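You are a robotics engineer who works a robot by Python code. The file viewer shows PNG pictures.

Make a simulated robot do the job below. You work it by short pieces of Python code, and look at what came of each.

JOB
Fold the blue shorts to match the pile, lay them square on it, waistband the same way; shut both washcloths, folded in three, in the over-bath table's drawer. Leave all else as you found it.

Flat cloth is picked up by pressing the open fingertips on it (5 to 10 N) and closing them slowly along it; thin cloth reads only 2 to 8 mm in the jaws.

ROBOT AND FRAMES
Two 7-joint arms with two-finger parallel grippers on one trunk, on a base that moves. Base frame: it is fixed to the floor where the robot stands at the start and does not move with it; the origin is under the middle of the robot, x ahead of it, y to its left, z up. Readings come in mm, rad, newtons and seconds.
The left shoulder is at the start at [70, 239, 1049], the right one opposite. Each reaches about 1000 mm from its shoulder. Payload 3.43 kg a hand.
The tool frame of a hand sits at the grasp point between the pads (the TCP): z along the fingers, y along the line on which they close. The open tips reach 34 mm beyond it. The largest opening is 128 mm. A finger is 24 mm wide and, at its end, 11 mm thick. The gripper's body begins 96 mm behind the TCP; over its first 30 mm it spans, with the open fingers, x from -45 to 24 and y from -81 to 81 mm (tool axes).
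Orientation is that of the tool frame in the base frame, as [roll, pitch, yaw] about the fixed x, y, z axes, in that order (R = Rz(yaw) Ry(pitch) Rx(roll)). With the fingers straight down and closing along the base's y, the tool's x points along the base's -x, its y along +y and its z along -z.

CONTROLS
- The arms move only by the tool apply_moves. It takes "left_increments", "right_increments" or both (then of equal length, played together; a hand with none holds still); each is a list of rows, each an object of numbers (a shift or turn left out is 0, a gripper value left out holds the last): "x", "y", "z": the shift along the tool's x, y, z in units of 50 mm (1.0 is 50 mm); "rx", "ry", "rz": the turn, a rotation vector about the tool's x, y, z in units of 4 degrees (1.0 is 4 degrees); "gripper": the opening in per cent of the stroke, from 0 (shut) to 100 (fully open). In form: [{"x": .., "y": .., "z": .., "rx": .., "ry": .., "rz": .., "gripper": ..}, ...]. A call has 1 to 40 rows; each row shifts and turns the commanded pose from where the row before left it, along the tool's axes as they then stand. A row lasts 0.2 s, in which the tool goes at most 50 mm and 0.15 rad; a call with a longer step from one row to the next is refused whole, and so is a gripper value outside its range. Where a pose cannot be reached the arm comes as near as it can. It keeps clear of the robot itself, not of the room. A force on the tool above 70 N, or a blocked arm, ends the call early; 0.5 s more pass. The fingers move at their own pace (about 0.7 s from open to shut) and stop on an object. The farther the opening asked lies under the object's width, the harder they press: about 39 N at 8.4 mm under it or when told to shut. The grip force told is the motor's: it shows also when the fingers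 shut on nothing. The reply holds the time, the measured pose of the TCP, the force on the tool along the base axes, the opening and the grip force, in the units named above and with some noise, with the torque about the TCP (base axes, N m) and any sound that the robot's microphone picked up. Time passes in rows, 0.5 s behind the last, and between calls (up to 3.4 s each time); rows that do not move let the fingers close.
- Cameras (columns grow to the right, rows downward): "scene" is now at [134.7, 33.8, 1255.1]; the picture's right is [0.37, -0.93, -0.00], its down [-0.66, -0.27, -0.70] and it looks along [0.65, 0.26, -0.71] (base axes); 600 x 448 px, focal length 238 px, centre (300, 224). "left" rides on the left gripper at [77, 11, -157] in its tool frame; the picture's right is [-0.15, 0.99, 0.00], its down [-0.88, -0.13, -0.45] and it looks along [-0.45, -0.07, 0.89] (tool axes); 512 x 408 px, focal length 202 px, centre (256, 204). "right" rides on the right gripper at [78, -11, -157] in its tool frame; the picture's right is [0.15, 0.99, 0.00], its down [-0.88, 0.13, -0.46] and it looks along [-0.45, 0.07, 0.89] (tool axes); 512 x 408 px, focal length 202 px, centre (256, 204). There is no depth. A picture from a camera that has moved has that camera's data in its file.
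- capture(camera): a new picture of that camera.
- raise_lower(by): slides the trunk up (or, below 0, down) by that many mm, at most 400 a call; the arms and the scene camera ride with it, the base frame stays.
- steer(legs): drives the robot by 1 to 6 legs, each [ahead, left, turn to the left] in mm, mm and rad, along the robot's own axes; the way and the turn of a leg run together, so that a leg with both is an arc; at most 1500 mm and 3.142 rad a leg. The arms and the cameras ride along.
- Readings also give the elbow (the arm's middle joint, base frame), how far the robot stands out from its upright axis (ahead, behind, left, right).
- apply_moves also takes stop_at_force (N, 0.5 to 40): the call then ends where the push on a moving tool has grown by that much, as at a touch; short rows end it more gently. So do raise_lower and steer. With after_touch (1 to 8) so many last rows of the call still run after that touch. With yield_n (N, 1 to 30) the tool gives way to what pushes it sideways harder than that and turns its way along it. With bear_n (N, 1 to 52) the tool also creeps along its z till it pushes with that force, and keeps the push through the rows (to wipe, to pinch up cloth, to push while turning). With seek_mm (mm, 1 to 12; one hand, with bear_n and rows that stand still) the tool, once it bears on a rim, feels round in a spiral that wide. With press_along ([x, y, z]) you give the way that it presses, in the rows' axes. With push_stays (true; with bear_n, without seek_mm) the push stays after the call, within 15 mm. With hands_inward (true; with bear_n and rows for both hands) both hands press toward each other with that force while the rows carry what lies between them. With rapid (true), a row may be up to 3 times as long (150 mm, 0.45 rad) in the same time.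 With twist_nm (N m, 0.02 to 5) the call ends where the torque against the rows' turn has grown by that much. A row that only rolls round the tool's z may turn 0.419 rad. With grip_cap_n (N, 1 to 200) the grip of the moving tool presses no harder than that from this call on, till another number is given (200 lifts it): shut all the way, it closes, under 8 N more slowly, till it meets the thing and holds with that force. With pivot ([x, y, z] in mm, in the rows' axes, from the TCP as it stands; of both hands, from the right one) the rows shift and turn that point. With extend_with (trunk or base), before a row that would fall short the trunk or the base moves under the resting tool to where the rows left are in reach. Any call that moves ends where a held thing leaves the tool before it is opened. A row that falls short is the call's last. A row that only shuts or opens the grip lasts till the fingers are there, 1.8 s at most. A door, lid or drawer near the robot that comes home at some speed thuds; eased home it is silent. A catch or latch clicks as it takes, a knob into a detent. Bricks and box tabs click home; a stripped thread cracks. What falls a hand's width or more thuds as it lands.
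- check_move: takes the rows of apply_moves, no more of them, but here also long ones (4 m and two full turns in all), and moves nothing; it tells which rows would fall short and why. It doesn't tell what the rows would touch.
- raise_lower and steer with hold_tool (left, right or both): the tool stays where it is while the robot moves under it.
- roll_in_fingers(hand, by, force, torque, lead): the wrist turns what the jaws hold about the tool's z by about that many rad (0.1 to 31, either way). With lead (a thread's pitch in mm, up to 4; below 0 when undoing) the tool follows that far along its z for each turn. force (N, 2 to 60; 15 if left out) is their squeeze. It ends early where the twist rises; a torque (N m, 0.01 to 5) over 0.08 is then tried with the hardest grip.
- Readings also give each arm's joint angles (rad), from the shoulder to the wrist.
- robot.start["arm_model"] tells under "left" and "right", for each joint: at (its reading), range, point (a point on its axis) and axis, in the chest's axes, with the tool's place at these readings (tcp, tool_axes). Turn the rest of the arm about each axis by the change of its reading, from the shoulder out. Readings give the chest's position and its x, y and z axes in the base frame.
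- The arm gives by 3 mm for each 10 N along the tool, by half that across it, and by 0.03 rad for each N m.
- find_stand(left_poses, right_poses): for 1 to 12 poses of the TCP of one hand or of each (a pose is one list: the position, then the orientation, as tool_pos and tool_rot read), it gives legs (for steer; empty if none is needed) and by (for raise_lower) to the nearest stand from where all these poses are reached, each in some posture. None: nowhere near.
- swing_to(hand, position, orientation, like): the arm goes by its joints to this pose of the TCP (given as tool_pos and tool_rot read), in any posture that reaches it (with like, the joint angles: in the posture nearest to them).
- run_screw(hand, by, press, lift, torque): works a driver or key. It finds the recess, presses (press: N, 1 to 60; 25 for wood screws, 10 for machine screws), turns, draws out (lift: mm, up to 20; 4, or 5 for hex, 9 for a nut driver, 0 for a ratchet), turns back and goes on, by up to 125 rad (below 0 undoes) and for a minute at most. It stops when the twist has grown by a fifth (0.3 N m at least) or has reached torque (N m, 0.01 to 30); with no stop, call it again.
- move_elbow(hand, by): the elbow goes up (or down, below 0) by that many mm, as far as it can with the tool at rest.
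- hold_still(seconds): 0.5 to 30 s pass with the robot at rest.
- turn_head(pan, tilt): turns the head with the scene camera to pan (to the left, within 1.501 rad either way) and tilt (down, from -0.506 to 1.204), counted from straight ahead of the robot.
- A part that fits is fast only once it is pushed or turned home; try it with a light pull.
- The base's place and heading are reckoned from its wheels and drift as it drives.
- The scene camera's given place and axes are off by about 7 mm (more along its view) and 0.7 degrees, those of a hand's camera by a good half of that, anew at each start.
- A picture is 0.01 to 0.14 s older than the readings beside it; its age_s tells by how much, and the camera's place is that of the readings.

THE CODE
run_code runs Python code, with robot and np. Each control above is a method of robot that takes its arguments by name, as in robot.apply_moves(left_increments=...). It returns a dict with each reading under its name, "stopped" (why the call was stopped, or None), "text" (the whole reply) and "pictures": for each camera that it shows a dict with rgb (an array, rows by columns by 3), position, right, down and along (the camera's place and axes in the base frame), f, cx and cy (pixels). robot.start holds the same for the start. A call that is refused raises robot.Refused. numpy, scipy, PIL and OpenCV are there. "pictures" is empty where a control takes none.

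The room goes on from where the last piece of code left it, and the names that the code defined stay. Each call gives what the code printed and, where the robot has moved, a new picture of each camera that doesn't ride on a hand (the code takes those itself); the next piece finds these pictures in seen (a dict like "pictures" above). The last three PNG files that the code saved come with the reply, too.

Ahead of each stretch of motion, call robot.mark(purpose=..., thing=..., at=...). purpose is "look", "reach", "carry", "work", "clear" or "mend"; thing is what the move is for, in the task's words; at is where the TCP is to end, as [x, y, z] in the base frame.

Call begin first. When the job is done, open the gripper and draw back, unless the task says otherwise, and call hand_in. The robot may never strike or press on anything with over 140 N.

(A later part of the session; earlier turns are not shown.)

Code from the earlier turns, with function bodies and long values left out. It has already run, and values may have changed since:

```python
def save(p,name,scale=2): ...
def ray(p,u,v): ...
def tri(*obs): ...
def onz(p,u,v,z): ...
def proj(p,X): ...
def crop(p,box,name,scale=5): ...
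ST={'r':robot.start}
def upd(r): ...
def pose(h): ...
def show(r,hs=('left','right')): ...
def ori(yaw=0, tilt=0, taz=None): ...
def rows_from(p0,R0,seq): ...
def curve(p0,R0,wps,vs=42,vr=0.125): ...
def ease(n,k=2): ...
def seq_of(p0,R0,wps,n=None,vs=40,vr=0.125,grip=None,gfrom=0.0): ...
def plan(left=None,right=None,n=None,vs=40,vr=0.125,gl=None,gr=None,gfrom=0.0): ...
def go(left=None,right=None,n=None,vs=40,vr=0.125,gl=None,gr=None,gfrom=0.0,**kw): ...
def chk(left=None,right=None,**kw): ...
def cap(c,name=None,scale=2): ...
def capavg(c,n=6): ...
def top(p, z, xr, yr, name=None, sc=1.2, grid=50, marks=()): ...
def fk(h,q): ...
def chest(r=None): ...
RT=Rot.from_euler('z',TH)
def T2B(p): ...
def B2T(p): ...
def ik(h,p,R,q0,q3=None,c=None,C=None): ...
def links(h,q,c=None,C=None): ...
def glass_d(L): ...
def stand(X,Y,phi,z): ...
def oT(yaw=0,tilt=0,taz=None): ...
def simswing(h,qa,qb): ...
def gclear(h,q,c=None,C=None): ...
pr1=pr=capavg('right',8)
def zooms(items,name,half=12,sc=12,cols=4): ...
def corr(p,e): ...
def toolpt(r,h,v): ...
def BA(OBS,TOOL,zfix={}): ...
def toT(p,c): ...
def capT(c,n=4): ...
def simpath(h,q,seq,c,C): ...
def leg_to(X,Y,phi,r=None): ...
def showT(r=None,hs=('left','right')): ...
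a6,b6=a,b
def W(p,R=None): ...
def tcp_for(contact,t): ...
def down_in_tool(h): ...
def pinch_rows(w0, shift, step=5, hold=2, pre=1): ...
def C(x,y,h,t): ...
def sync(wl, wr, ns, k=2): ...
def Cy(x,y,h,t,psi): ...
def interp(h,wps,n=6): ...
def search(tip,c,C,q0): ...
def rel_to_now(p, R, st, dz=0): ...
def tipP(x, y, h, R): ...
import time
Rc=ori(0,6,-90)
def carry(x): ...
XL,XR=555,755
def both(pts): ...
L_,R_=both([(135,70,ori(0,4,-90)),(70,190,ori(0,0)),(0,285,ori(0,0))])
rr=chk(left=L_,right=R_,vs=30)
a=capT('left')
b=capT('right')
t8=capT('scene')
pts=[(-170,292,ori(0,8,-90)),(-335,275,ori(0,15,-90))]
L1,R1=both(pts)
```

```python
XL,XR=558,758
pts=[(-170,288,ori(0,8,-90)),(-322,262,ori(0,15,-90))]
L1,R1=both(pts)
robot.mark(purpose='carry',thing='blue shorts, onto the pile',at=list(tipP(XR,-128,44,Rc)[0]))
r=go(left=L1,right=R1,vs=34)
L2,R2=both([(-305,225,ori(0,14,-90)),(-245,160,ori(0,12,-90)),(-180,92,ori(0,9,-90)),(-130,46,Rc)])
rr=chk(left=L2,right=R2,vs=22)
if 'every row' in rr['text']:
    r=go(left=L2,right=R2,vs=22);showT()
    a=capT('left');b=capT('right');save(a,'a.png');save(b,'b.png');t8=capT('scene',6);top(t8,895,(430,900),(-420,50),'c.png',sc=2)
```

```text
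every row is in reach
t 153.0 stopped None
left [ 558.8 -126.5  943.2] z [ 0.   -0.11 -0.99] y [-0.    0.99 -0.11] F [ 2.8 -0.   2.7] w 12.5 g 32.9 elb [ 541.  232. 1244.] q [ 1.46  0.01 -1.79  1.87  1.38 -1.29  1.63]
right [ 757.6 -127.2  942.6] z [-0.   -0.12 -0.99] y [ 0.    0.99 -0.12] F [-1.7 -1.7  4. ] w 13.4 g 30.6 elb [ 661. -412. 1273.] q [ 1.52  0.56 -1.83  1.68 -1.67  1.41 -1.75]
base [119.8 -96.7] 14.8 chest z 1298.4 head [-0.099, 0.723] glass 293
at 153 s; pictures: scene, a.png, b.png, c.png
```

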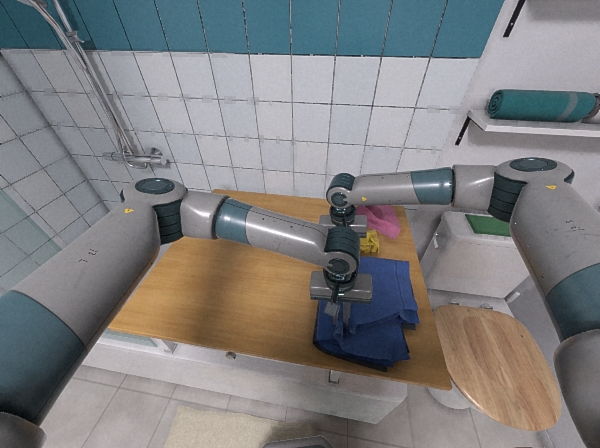

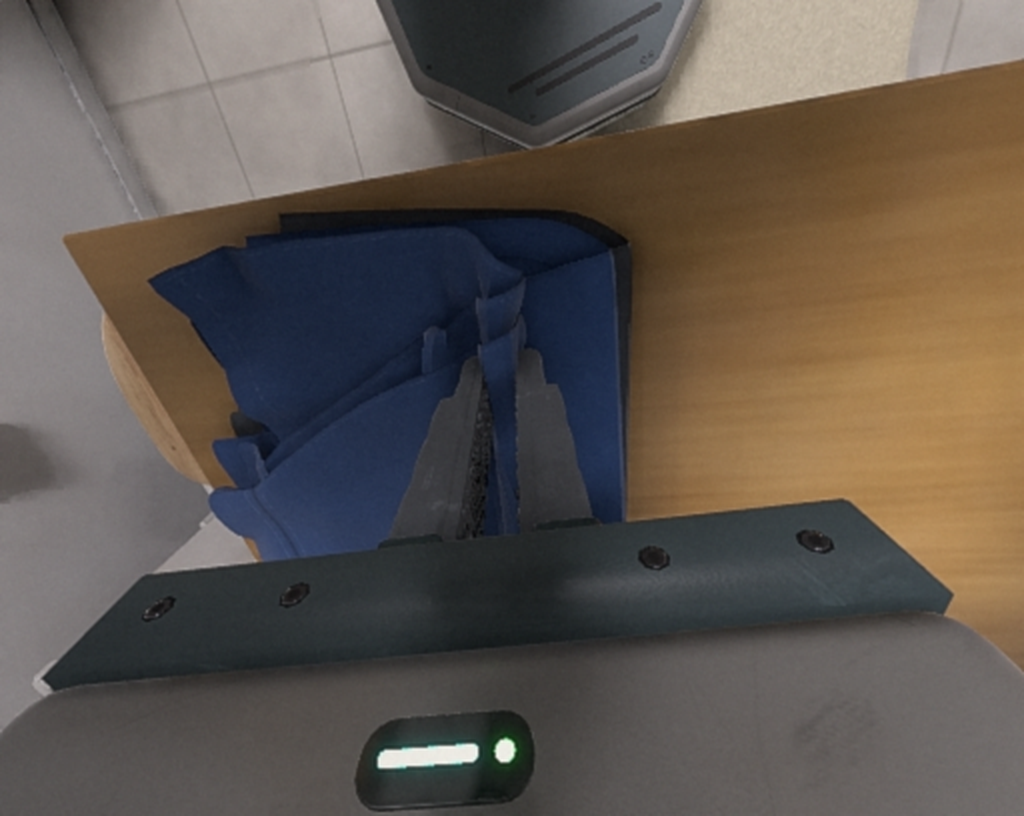

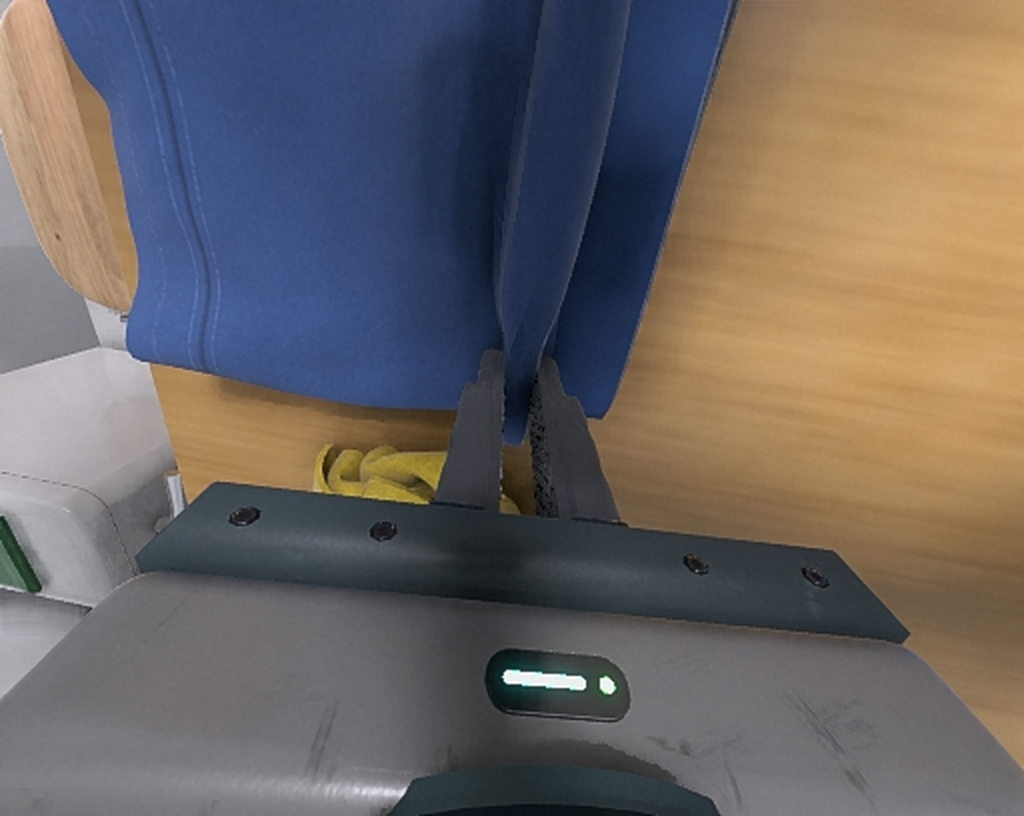

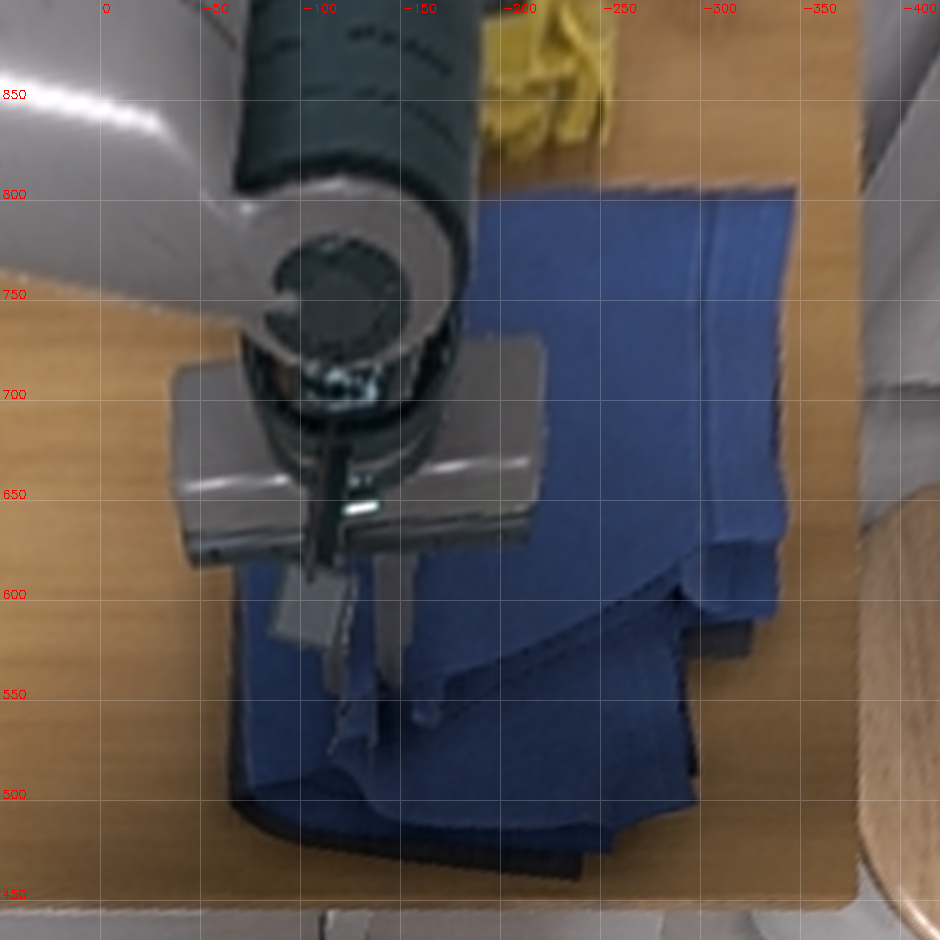

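```python
L3,R3=both([(-121,49,Rc)])
mv=plan(left=L3,right=R3,n=3)
for k in mv: mv[k]+=[{'gripper':w/1.28,'y':4.5/50} for w in(24,34,44,54,64)]+[{}]
robot.mark(purpose='clear',thing='blue shorts',at=list(tipP(XR,-98,49,Rc)[0]))
r=upd(robot.apply_moves(**mv));showT()
a=capT('left');b=capT('right');save(a,'a.png');save(b,'b.png')
```

```text
t 155.1 stopped None
left [557.8 -94.9 940.9] z [-0.  -0.1 -1. ] y [ 0.   1.  -0.1] F [0.6 0.2 0. ] w 63.6 g 0.0 elb [ 535.  259. 1245.] q [ 1.46  0.07 -1.8   1.91  1.38 -1.29  1.61]
right [758.4 -95.3 942.3] z [ 0.  -0.1 -1. ] y [-0.01  1.   -0.1 ] F [-0.4 -0.6  0.4] w 63.6 g 0.1 elb [ 666. -387. 1270.] q [ 1.52  0.51 -1.81  1.64 -1.66  1.4  -1.74]
base [119.8 -96.7] 14.8 chest z 1298.3 head [-0.099, 0.723] glass 265
at 155 s; pictures: scene, a.png, b.png
```

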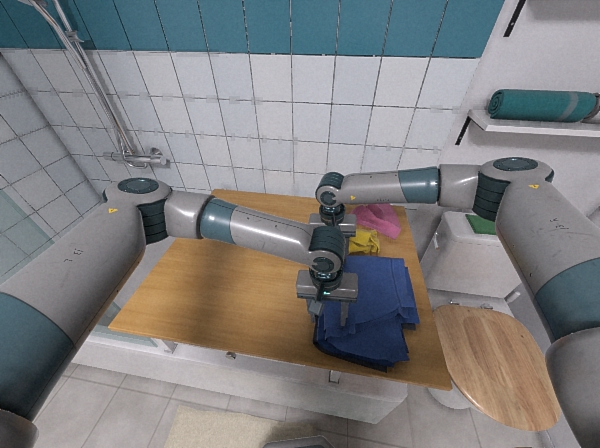

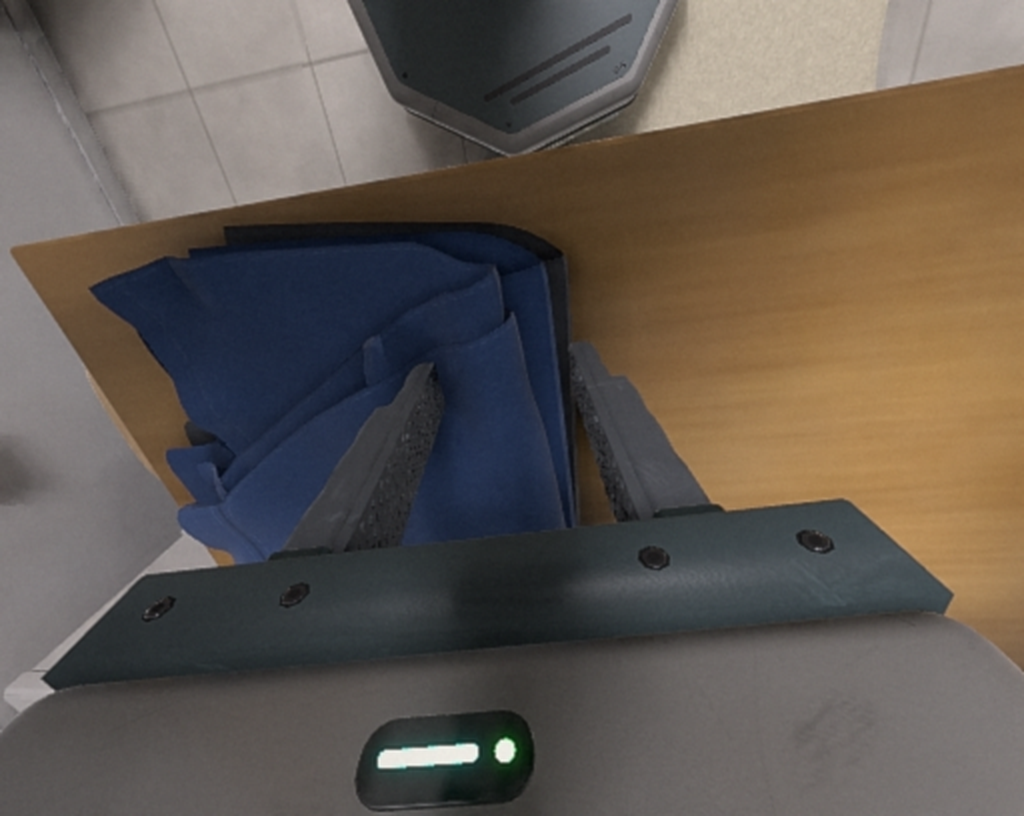

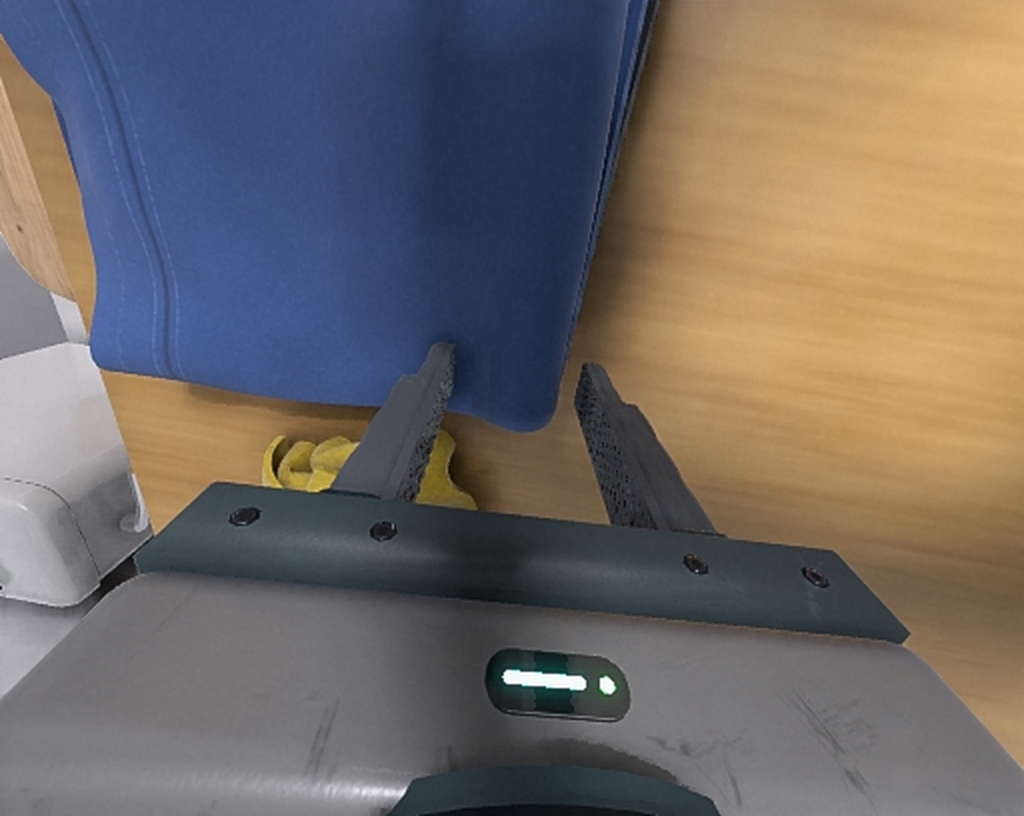

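```python
L_=[tipP(556,-97,110,Rc),tipP(560,60,190,ori(0,0)),tipP(560,240,200,ori(0,0))]
R_=[tipP(760,-97,110,Rc),tipP(810,-140,190,ori(0,8)),tipP(870,-190,210,ori(0,15))]
robot.mark(purpose='clear',thing='blue shorts',at=list(R_[-1][0]))
mv=sync(L_,R_,[2.5,4.5,4.5]);rr=robot.check_move(**mv);print(rr['text'])
if 'every row' in rr['text']:
    r=upd(robot.apply_moves(**mv));showT()
    a=capT('left');b=capT('right',8);save(b,'b.png');t9=capT('scene',8);top(t9,905,(430,900),(-420,50),'c.png',sc=2);crop(t9,(290,180,460,400),'a.png',5)
```

```text
every row is in reach
t 158.6 stopped None
left [ 560.5  241.4 1095.3] z [-0. -0. -1.] y [-0.  1. -0.] F [ 0.4 -0.3 -0.5] w 63.6 g 0.0 elb [ 353.  511. 1345.] q [ 1.73  0.81 -1.67  2.1   1.67 -1.52  1.02]
right [ 861.1 -189.6 1104.4] z [ 0.25  0.   -0.97] y [0. 1. 0.] F [-0.7  0.4  0.1] w 63.6 g 0.1 elb [ 633. -488. 1344.] q [ 1.72  0.75 -1.7   1.67 -1.71  1.43 -1.95]
base [119.8 -96.7] 14.8 chest z 1298.0 head [-0.099, 0.723] glass 143
at 159 s; pictures: scene, b.png, c.png, a.png
```

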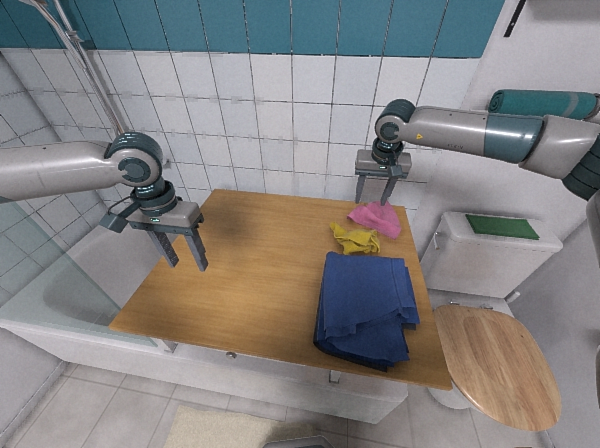

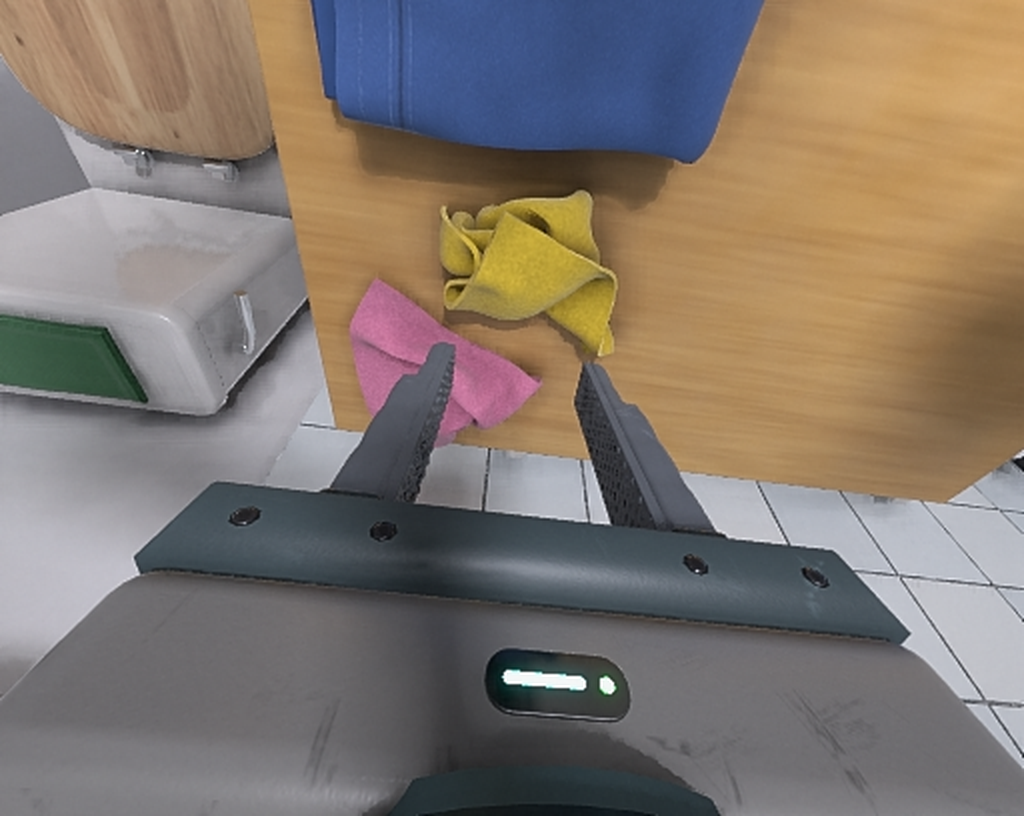

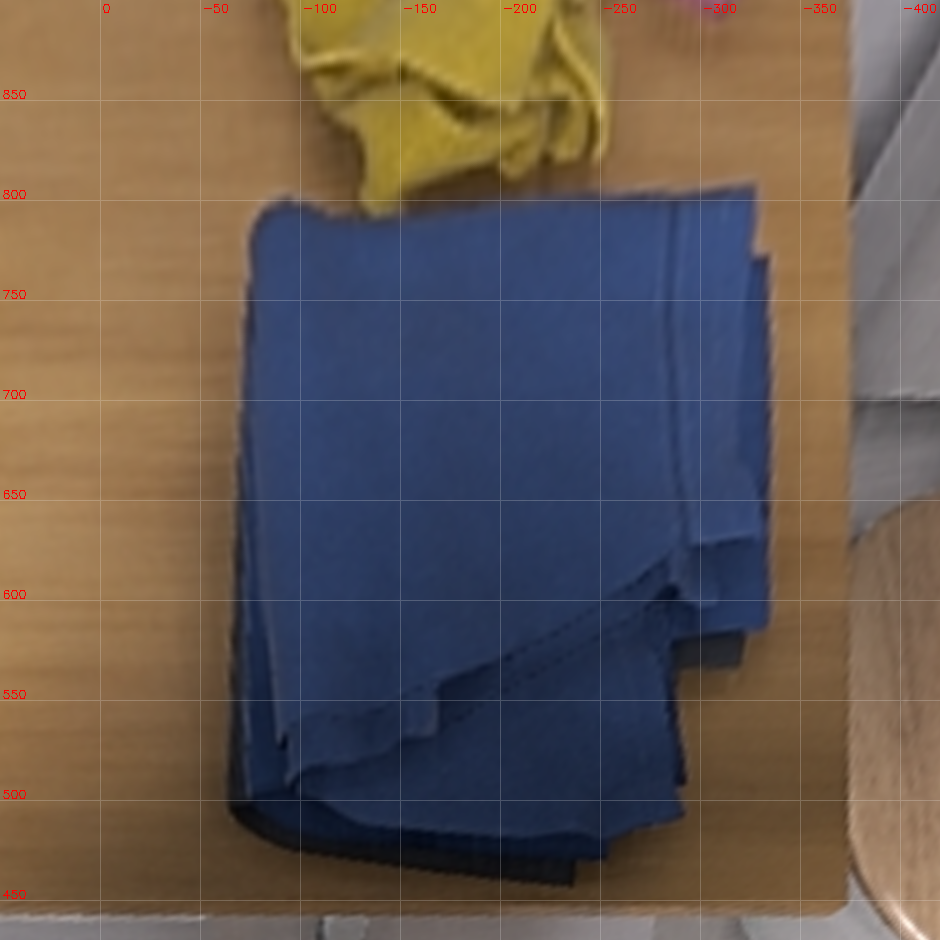

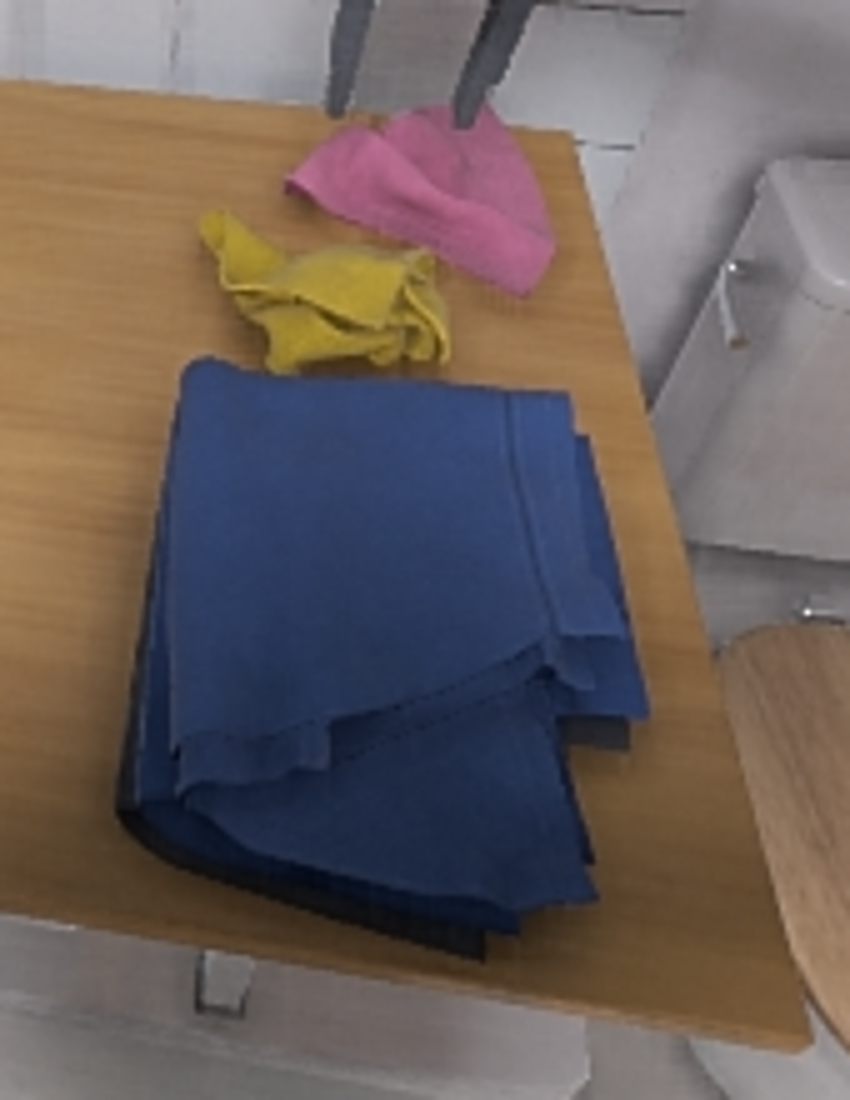

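```python
b9=capT('right',12)
crop(b9,(210,85,320,190),'a.png',10);crop(b9,(165,130,285,235),'b.png',9)
top(b9,885,(780,1180),(-400,-40),'c.png',sc=3,grid=20)
```

```text
at 159 s; pictures: a.png, b.png, c.png
```

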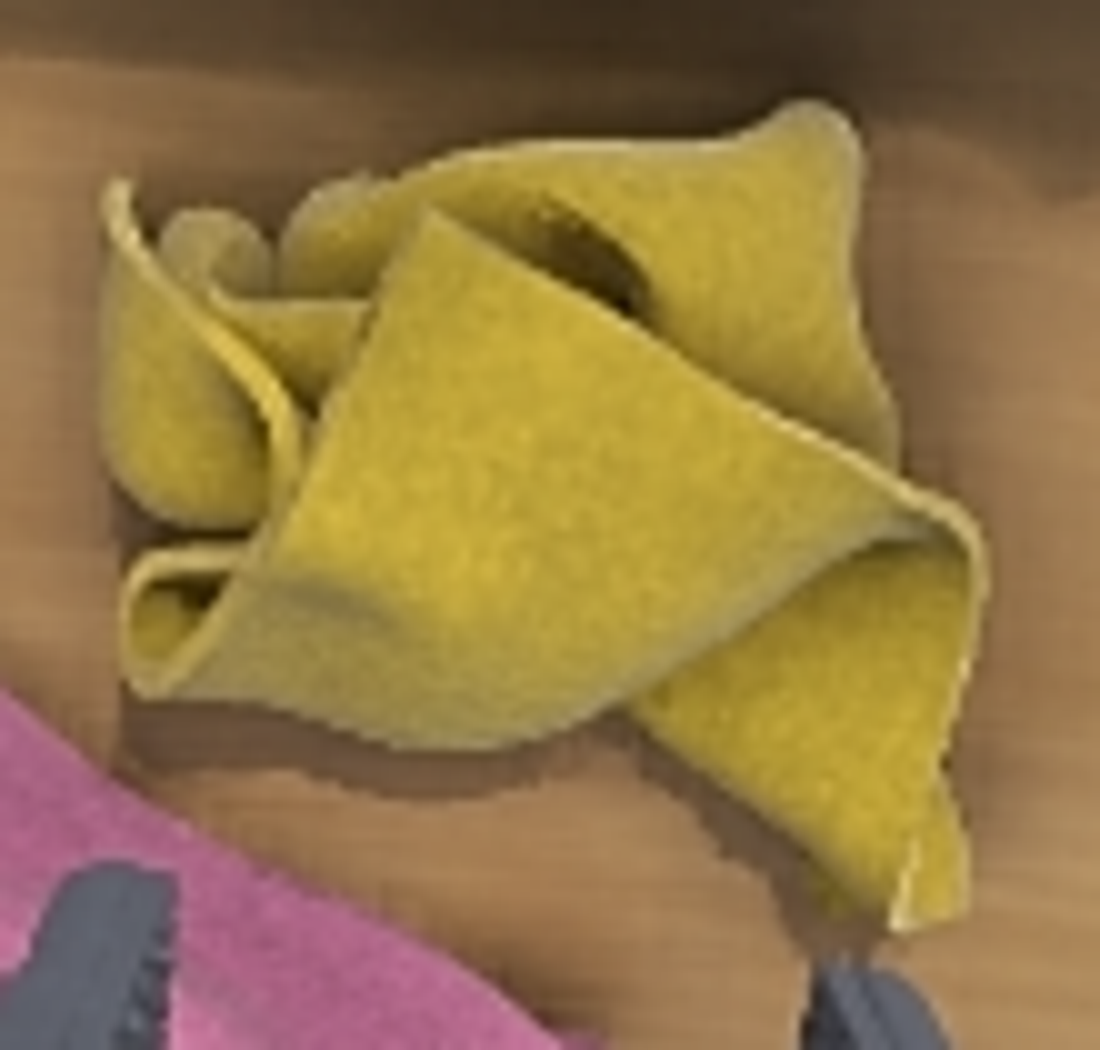

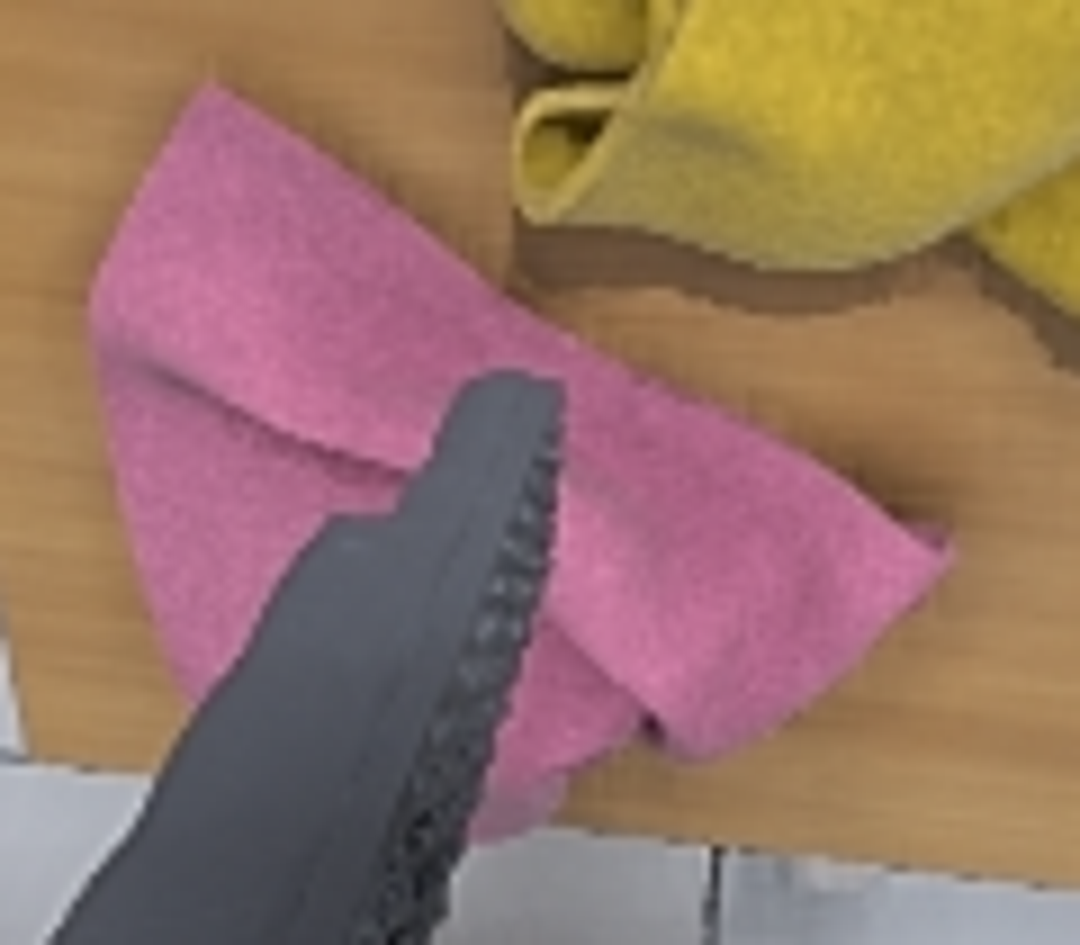

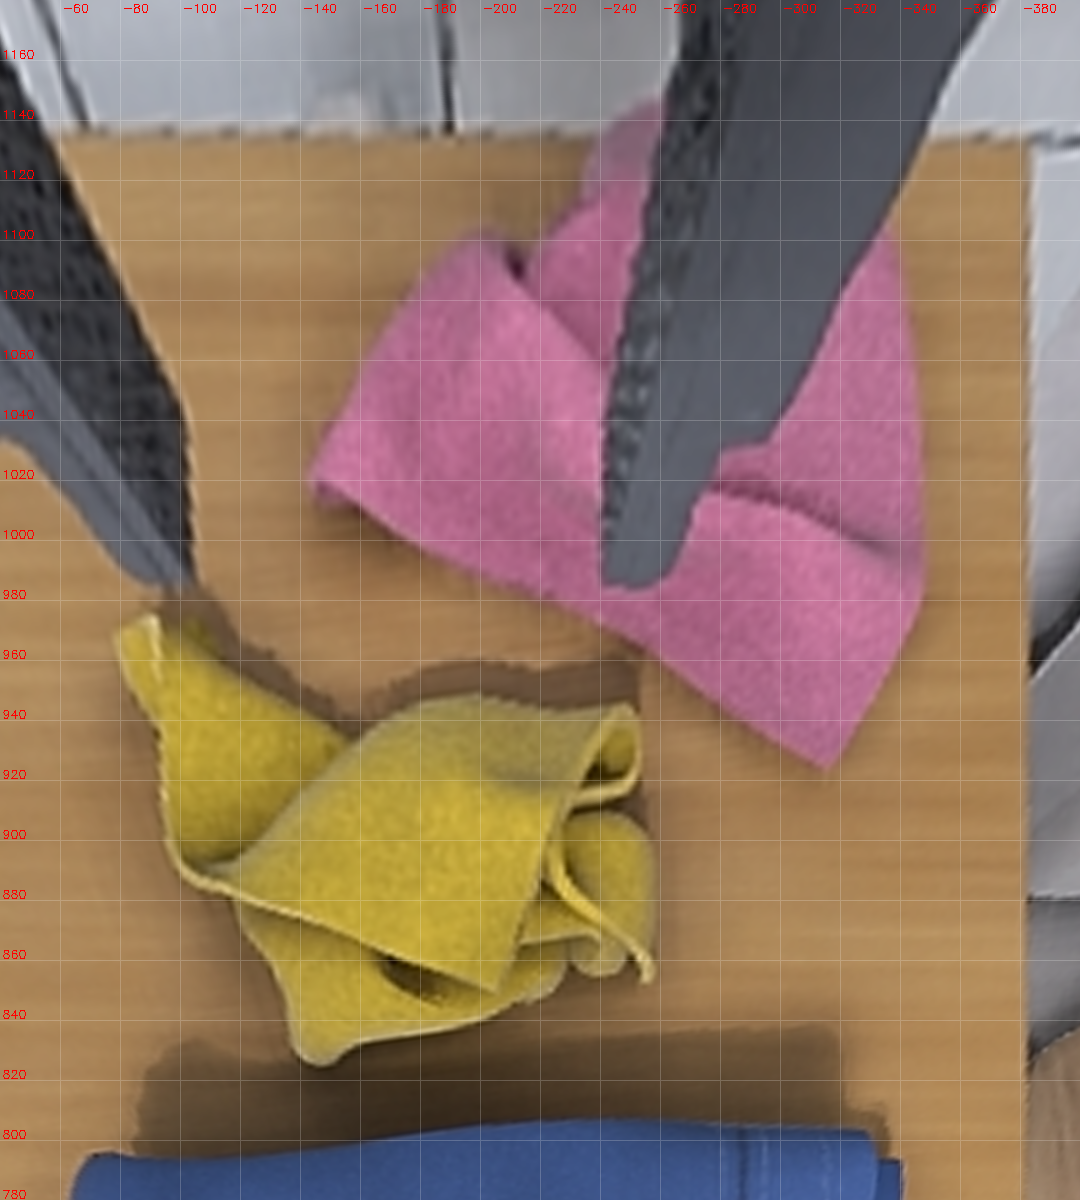

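```python
p5=toT(pr1,'right');t9=capT('scene',12)
print('A',tri((b9,253,105.5),(p5,250+668/6,230/6)),'B',tri((b9,222,103),(p5,250+385/6,295/6)))
print('B edge',tri((b9,210+285/10,85+440/10),(p5,250+562/6,450/6)),'loop',tri((b9,224,154),(p5,250+445/6,650/6)))
print('pink P',tri((b9,165+213/9,130+80/9),(p5,250+178/6,623/6)),'pink Q',tri((b9,165+953/9,130+548/9),(p5,250+762/6,797/6)))
crop(t9,(325,190,410,262),'a.png',12)
crop(b6,(0,0,170,140),'b.png',6)
```

```text
A (array([ 842.5, -204.9,  909.3]), [0.6, 0.6]) B (array([ 860. , -259.2,  861.3]), [0.4, 0.4])
B edge (array([ 878.7, -223.5,  917.5]), [0.8, 0.8]) loop (array([ 934.1, -246.9,  903.8]), [0.5, 0.5])
pink P (array([ 937.3, -323.7,  858.5]), [0.7, 0.7]) pink Q (array([1018.4, -143.6,  885.6]), [0.8, 0.8])
at 159 s; pictures: a.png, b.png
```

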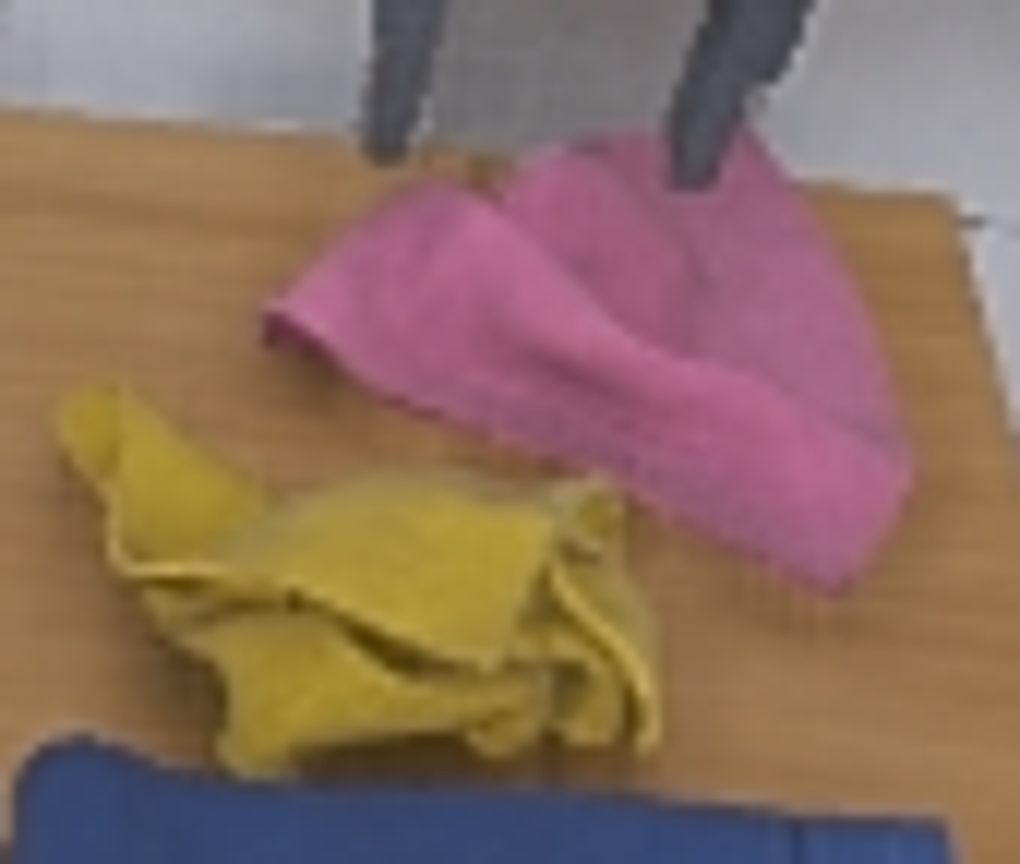

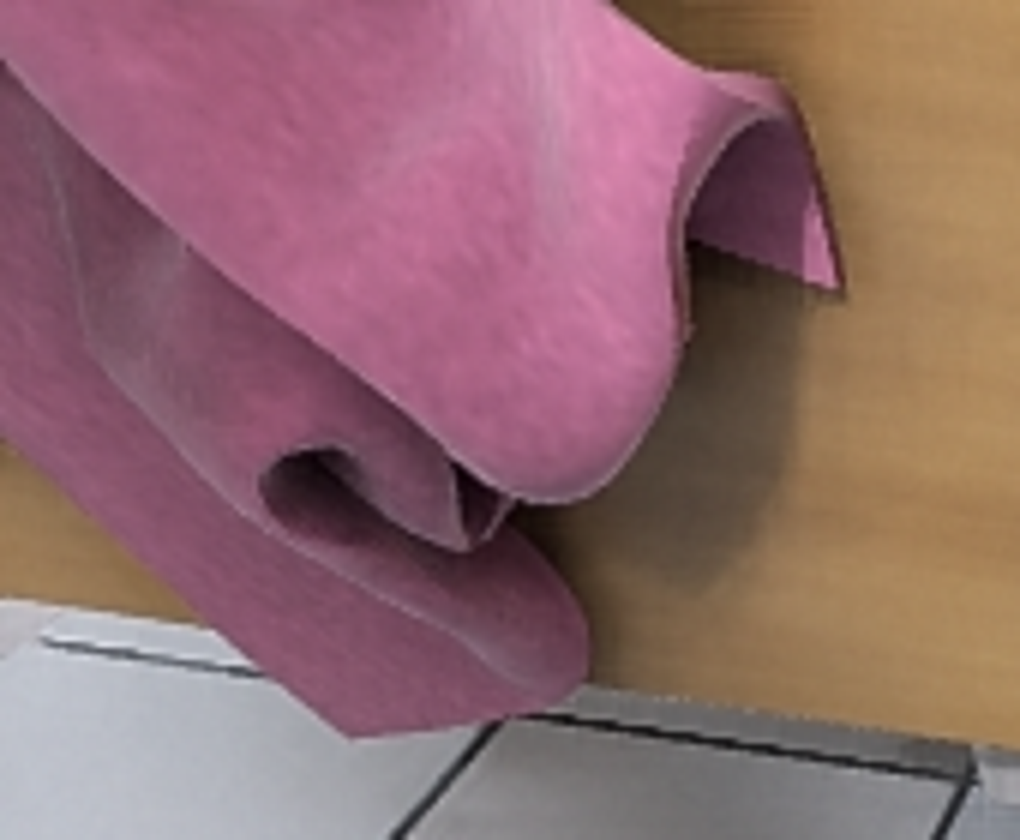

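```python
def tipZ(p,R): return (T2B(np.array(p,float)-R.apply([0,0,34])),RT*R)
def tipnow(h):
    p,R=pose(h);return B2T(p+R.apply([0,0,34]))
RA_=ori(-68,40,22);M=np.array([865,-196,911.])
robot.mark(purpose='reach',thing='yellow washcloth, top corner',at=list(tipZ(M,RA_)[0]))
R_=[tipZ(M-RA_.apply([0,0,48])+[-6,-2,0],RA_)]
rr=chk(right=R_)
if 'every row' in rr['text']:
    r=go(right=R_,gr=44/1.28);showT(hs=('right',))
    b=capT('right',8);crop(b,(130,60,390,270),'b.png',4);t=capT('scene',6);crop(t,(310,180,420,270),'a.png',9)
```

```text
every row is in reach
t 161.5 stopped None
right [ 810.1 -217.6  973.8] z [ 0.6   0.24 -0.76] y [0.71 0.29 0.65] F [-0.8 -0.6  0.9] w 43.7 g 0.1 elb [ 561. -591. 1221.] q [ 1.25  1.03 -1.59  2.1  -2.52  1.06 -0.38]
base [119.8 -96.7] 14.8 chest z 1298.5 head [-0.099, 0.723] glass 144
at 162 s; pictures: scene, b.png, a.png
```

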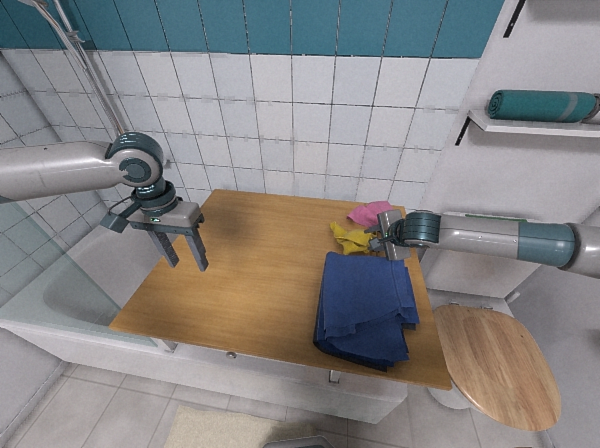

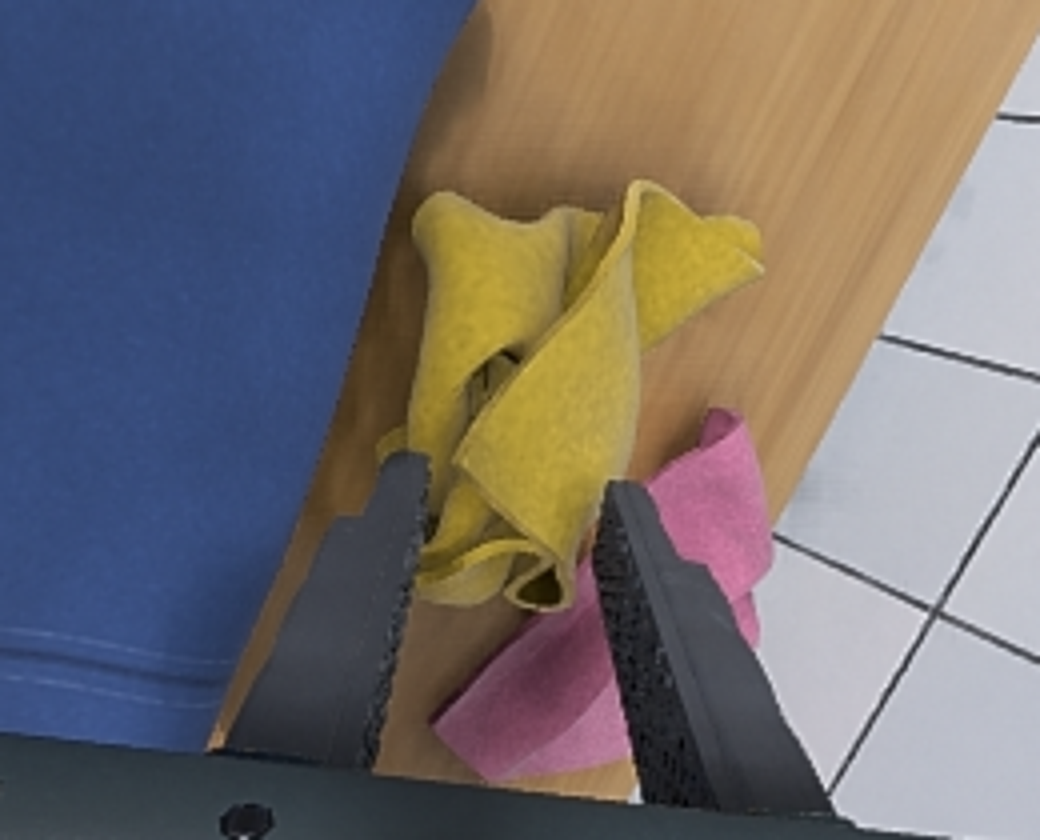

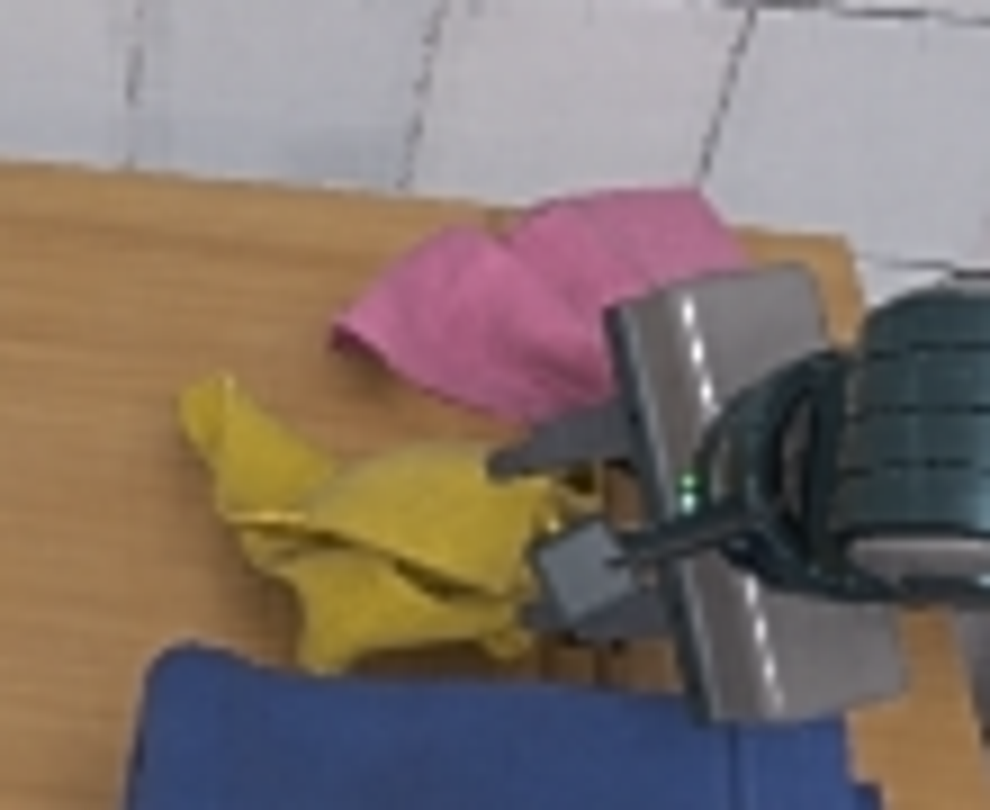

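```python
A=tri((b9,253,105.5),(b,243.8,175));print(A,tipnow('right'))
print('dimple',tri((b9,274,115),(b,258.8,147.5)),'inner edge',tri((b9,231.5,114.5),(b,235,199)),'nub',tri((b9,290.5,96),(b,238,109.5)))
p,R=pose('right');R=RT.inv()*R
for n,X in(('A',A[0]),):print(n,R.inv().apply(X-tipnow('right')).round(1))
zooms([(b,243.8,175),(b9,253,105.5)],'a.png',half=30,sc=9,cols=2)
```

```text
(array([ 840.8, -206.5,  912. ]), [1.8, 1.8]) [ 830.5 -209.4  947.8]
dimple (array([ 852.7, -170.9,  903.6]), [0.9, 0.9]) inner edge (array([ 865.7, -242.1,  889.5]), [3.7, 3.7]) nub (array([ 830.2, -143.3,  866.9]), [2.0, 2.0])
A [ -1.1 -15.   34.2]
at 162 s; pictures: a.png
```

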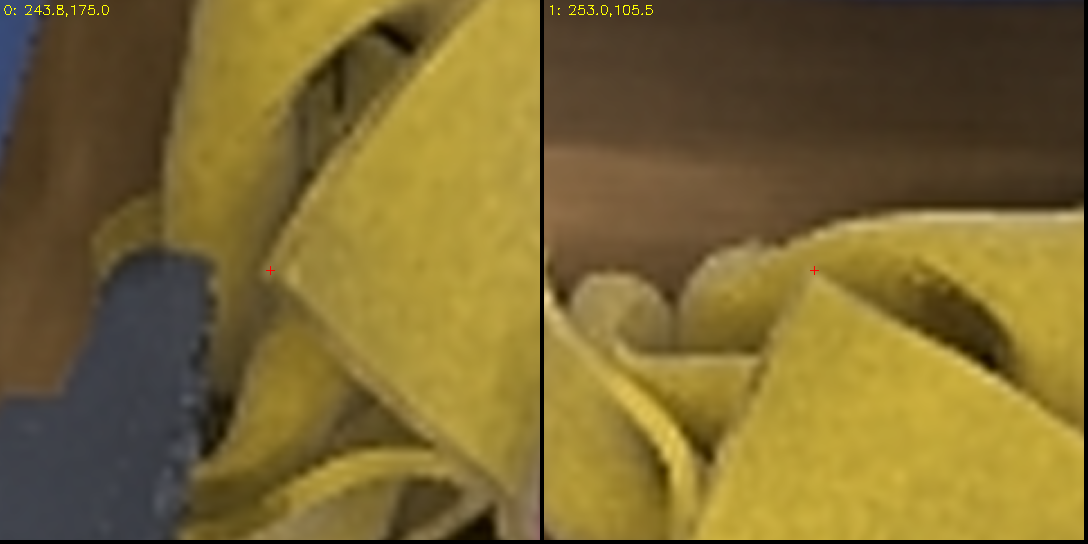

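```python
rows=[{'z':8/50},{'z':14/50},{'z':14/50},{'z':8/50,'y':3/50},{'z':5/50,'y':3/50},{}]+[{'gripper':w/1.28} for w in(34,24,14,0)]+[{},{}]
robot.mark(purpose='reach',thing='yellow washcloth, top corner',at=list(T2B(B2T(ST['r']['right_tool_pos'])+RA_.apply([0,6,49]))))
r=upd(robot.apply_moves(right_increments=rows));showT(hs=('right',))
b=capT('right',4);crop(b,(130,60,390,270),'b.png',4)
```

```text
t 165.4 stopped None
right [ 844.3 -204.7  939.6] z [ 0.6   0.24 -0.76] y [0.71 0.29 0.65] F [-1.4  0.1  1.1] w 2.6 g 38.7 elb [ 575. -567. 1202.] q [ 1.21  0.96 -1.59  1.95 -2.54  0.98 -0.41]
base [119.8 -96.7] 14.8 chest z 1298.5 head [-0.099, 0.723] glass 143
at 165 s; pictures: scene, b.png
```

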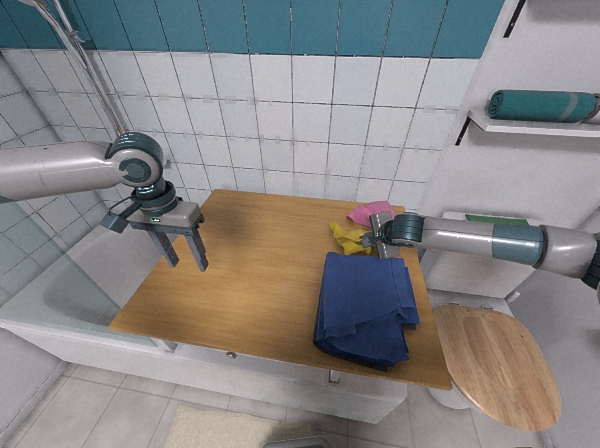

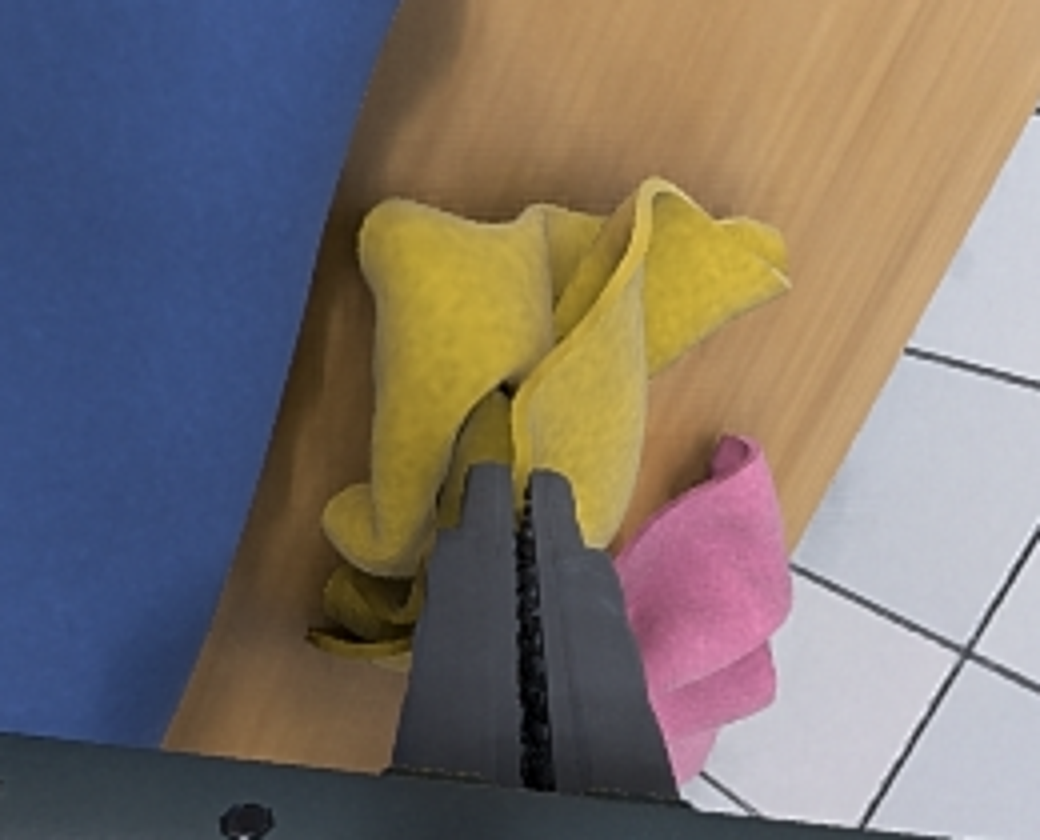

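```python
RH=ori(-90,25,90)
R_=[tipZ([875,-185,1020],ori(-72,33,35)),tipZ([870,-140,1210],ori(-82,26,65)),tipZ([730,10,1265],RH)]
robot.mark(purpose='carry',thing='yellow washcloth, lift it to hang open',at=list(R_[-1][0]))
rr=chk(right=R_,vs=36)
if 'every row' in rr['text']:
    r=go(right=R_,vs=36);showT(hs=('right',))
    b=capT('right',2);time.sleep(1)
    b=capT('right',4);save(b,'b.png');t=capT('scene',4);crop(t,(220,100,400,300),'a.png',5);a=capT('left',4);save(a,'c.png')
```

```text
every row is in reach
t 169.7 stopped None
right [ 730.6   -2.7 1296.2] z [-0.    0.43 -0.9 ] y [ 1.    0.   -0.01] F [ 0.3 -0.2  0.5] w 2.6 g 39.3 elb [ 649. -414. 1398.] q [ 1.82  0.56 -1.35  1.67 -1.25  1.46 -0.14]
base [119.8 -96.7] 14.8 chest z 1297.3 head [-0.099, 0.723] glass 143
at 174 s; pictures: scene, b.png, a.png, c.png
```

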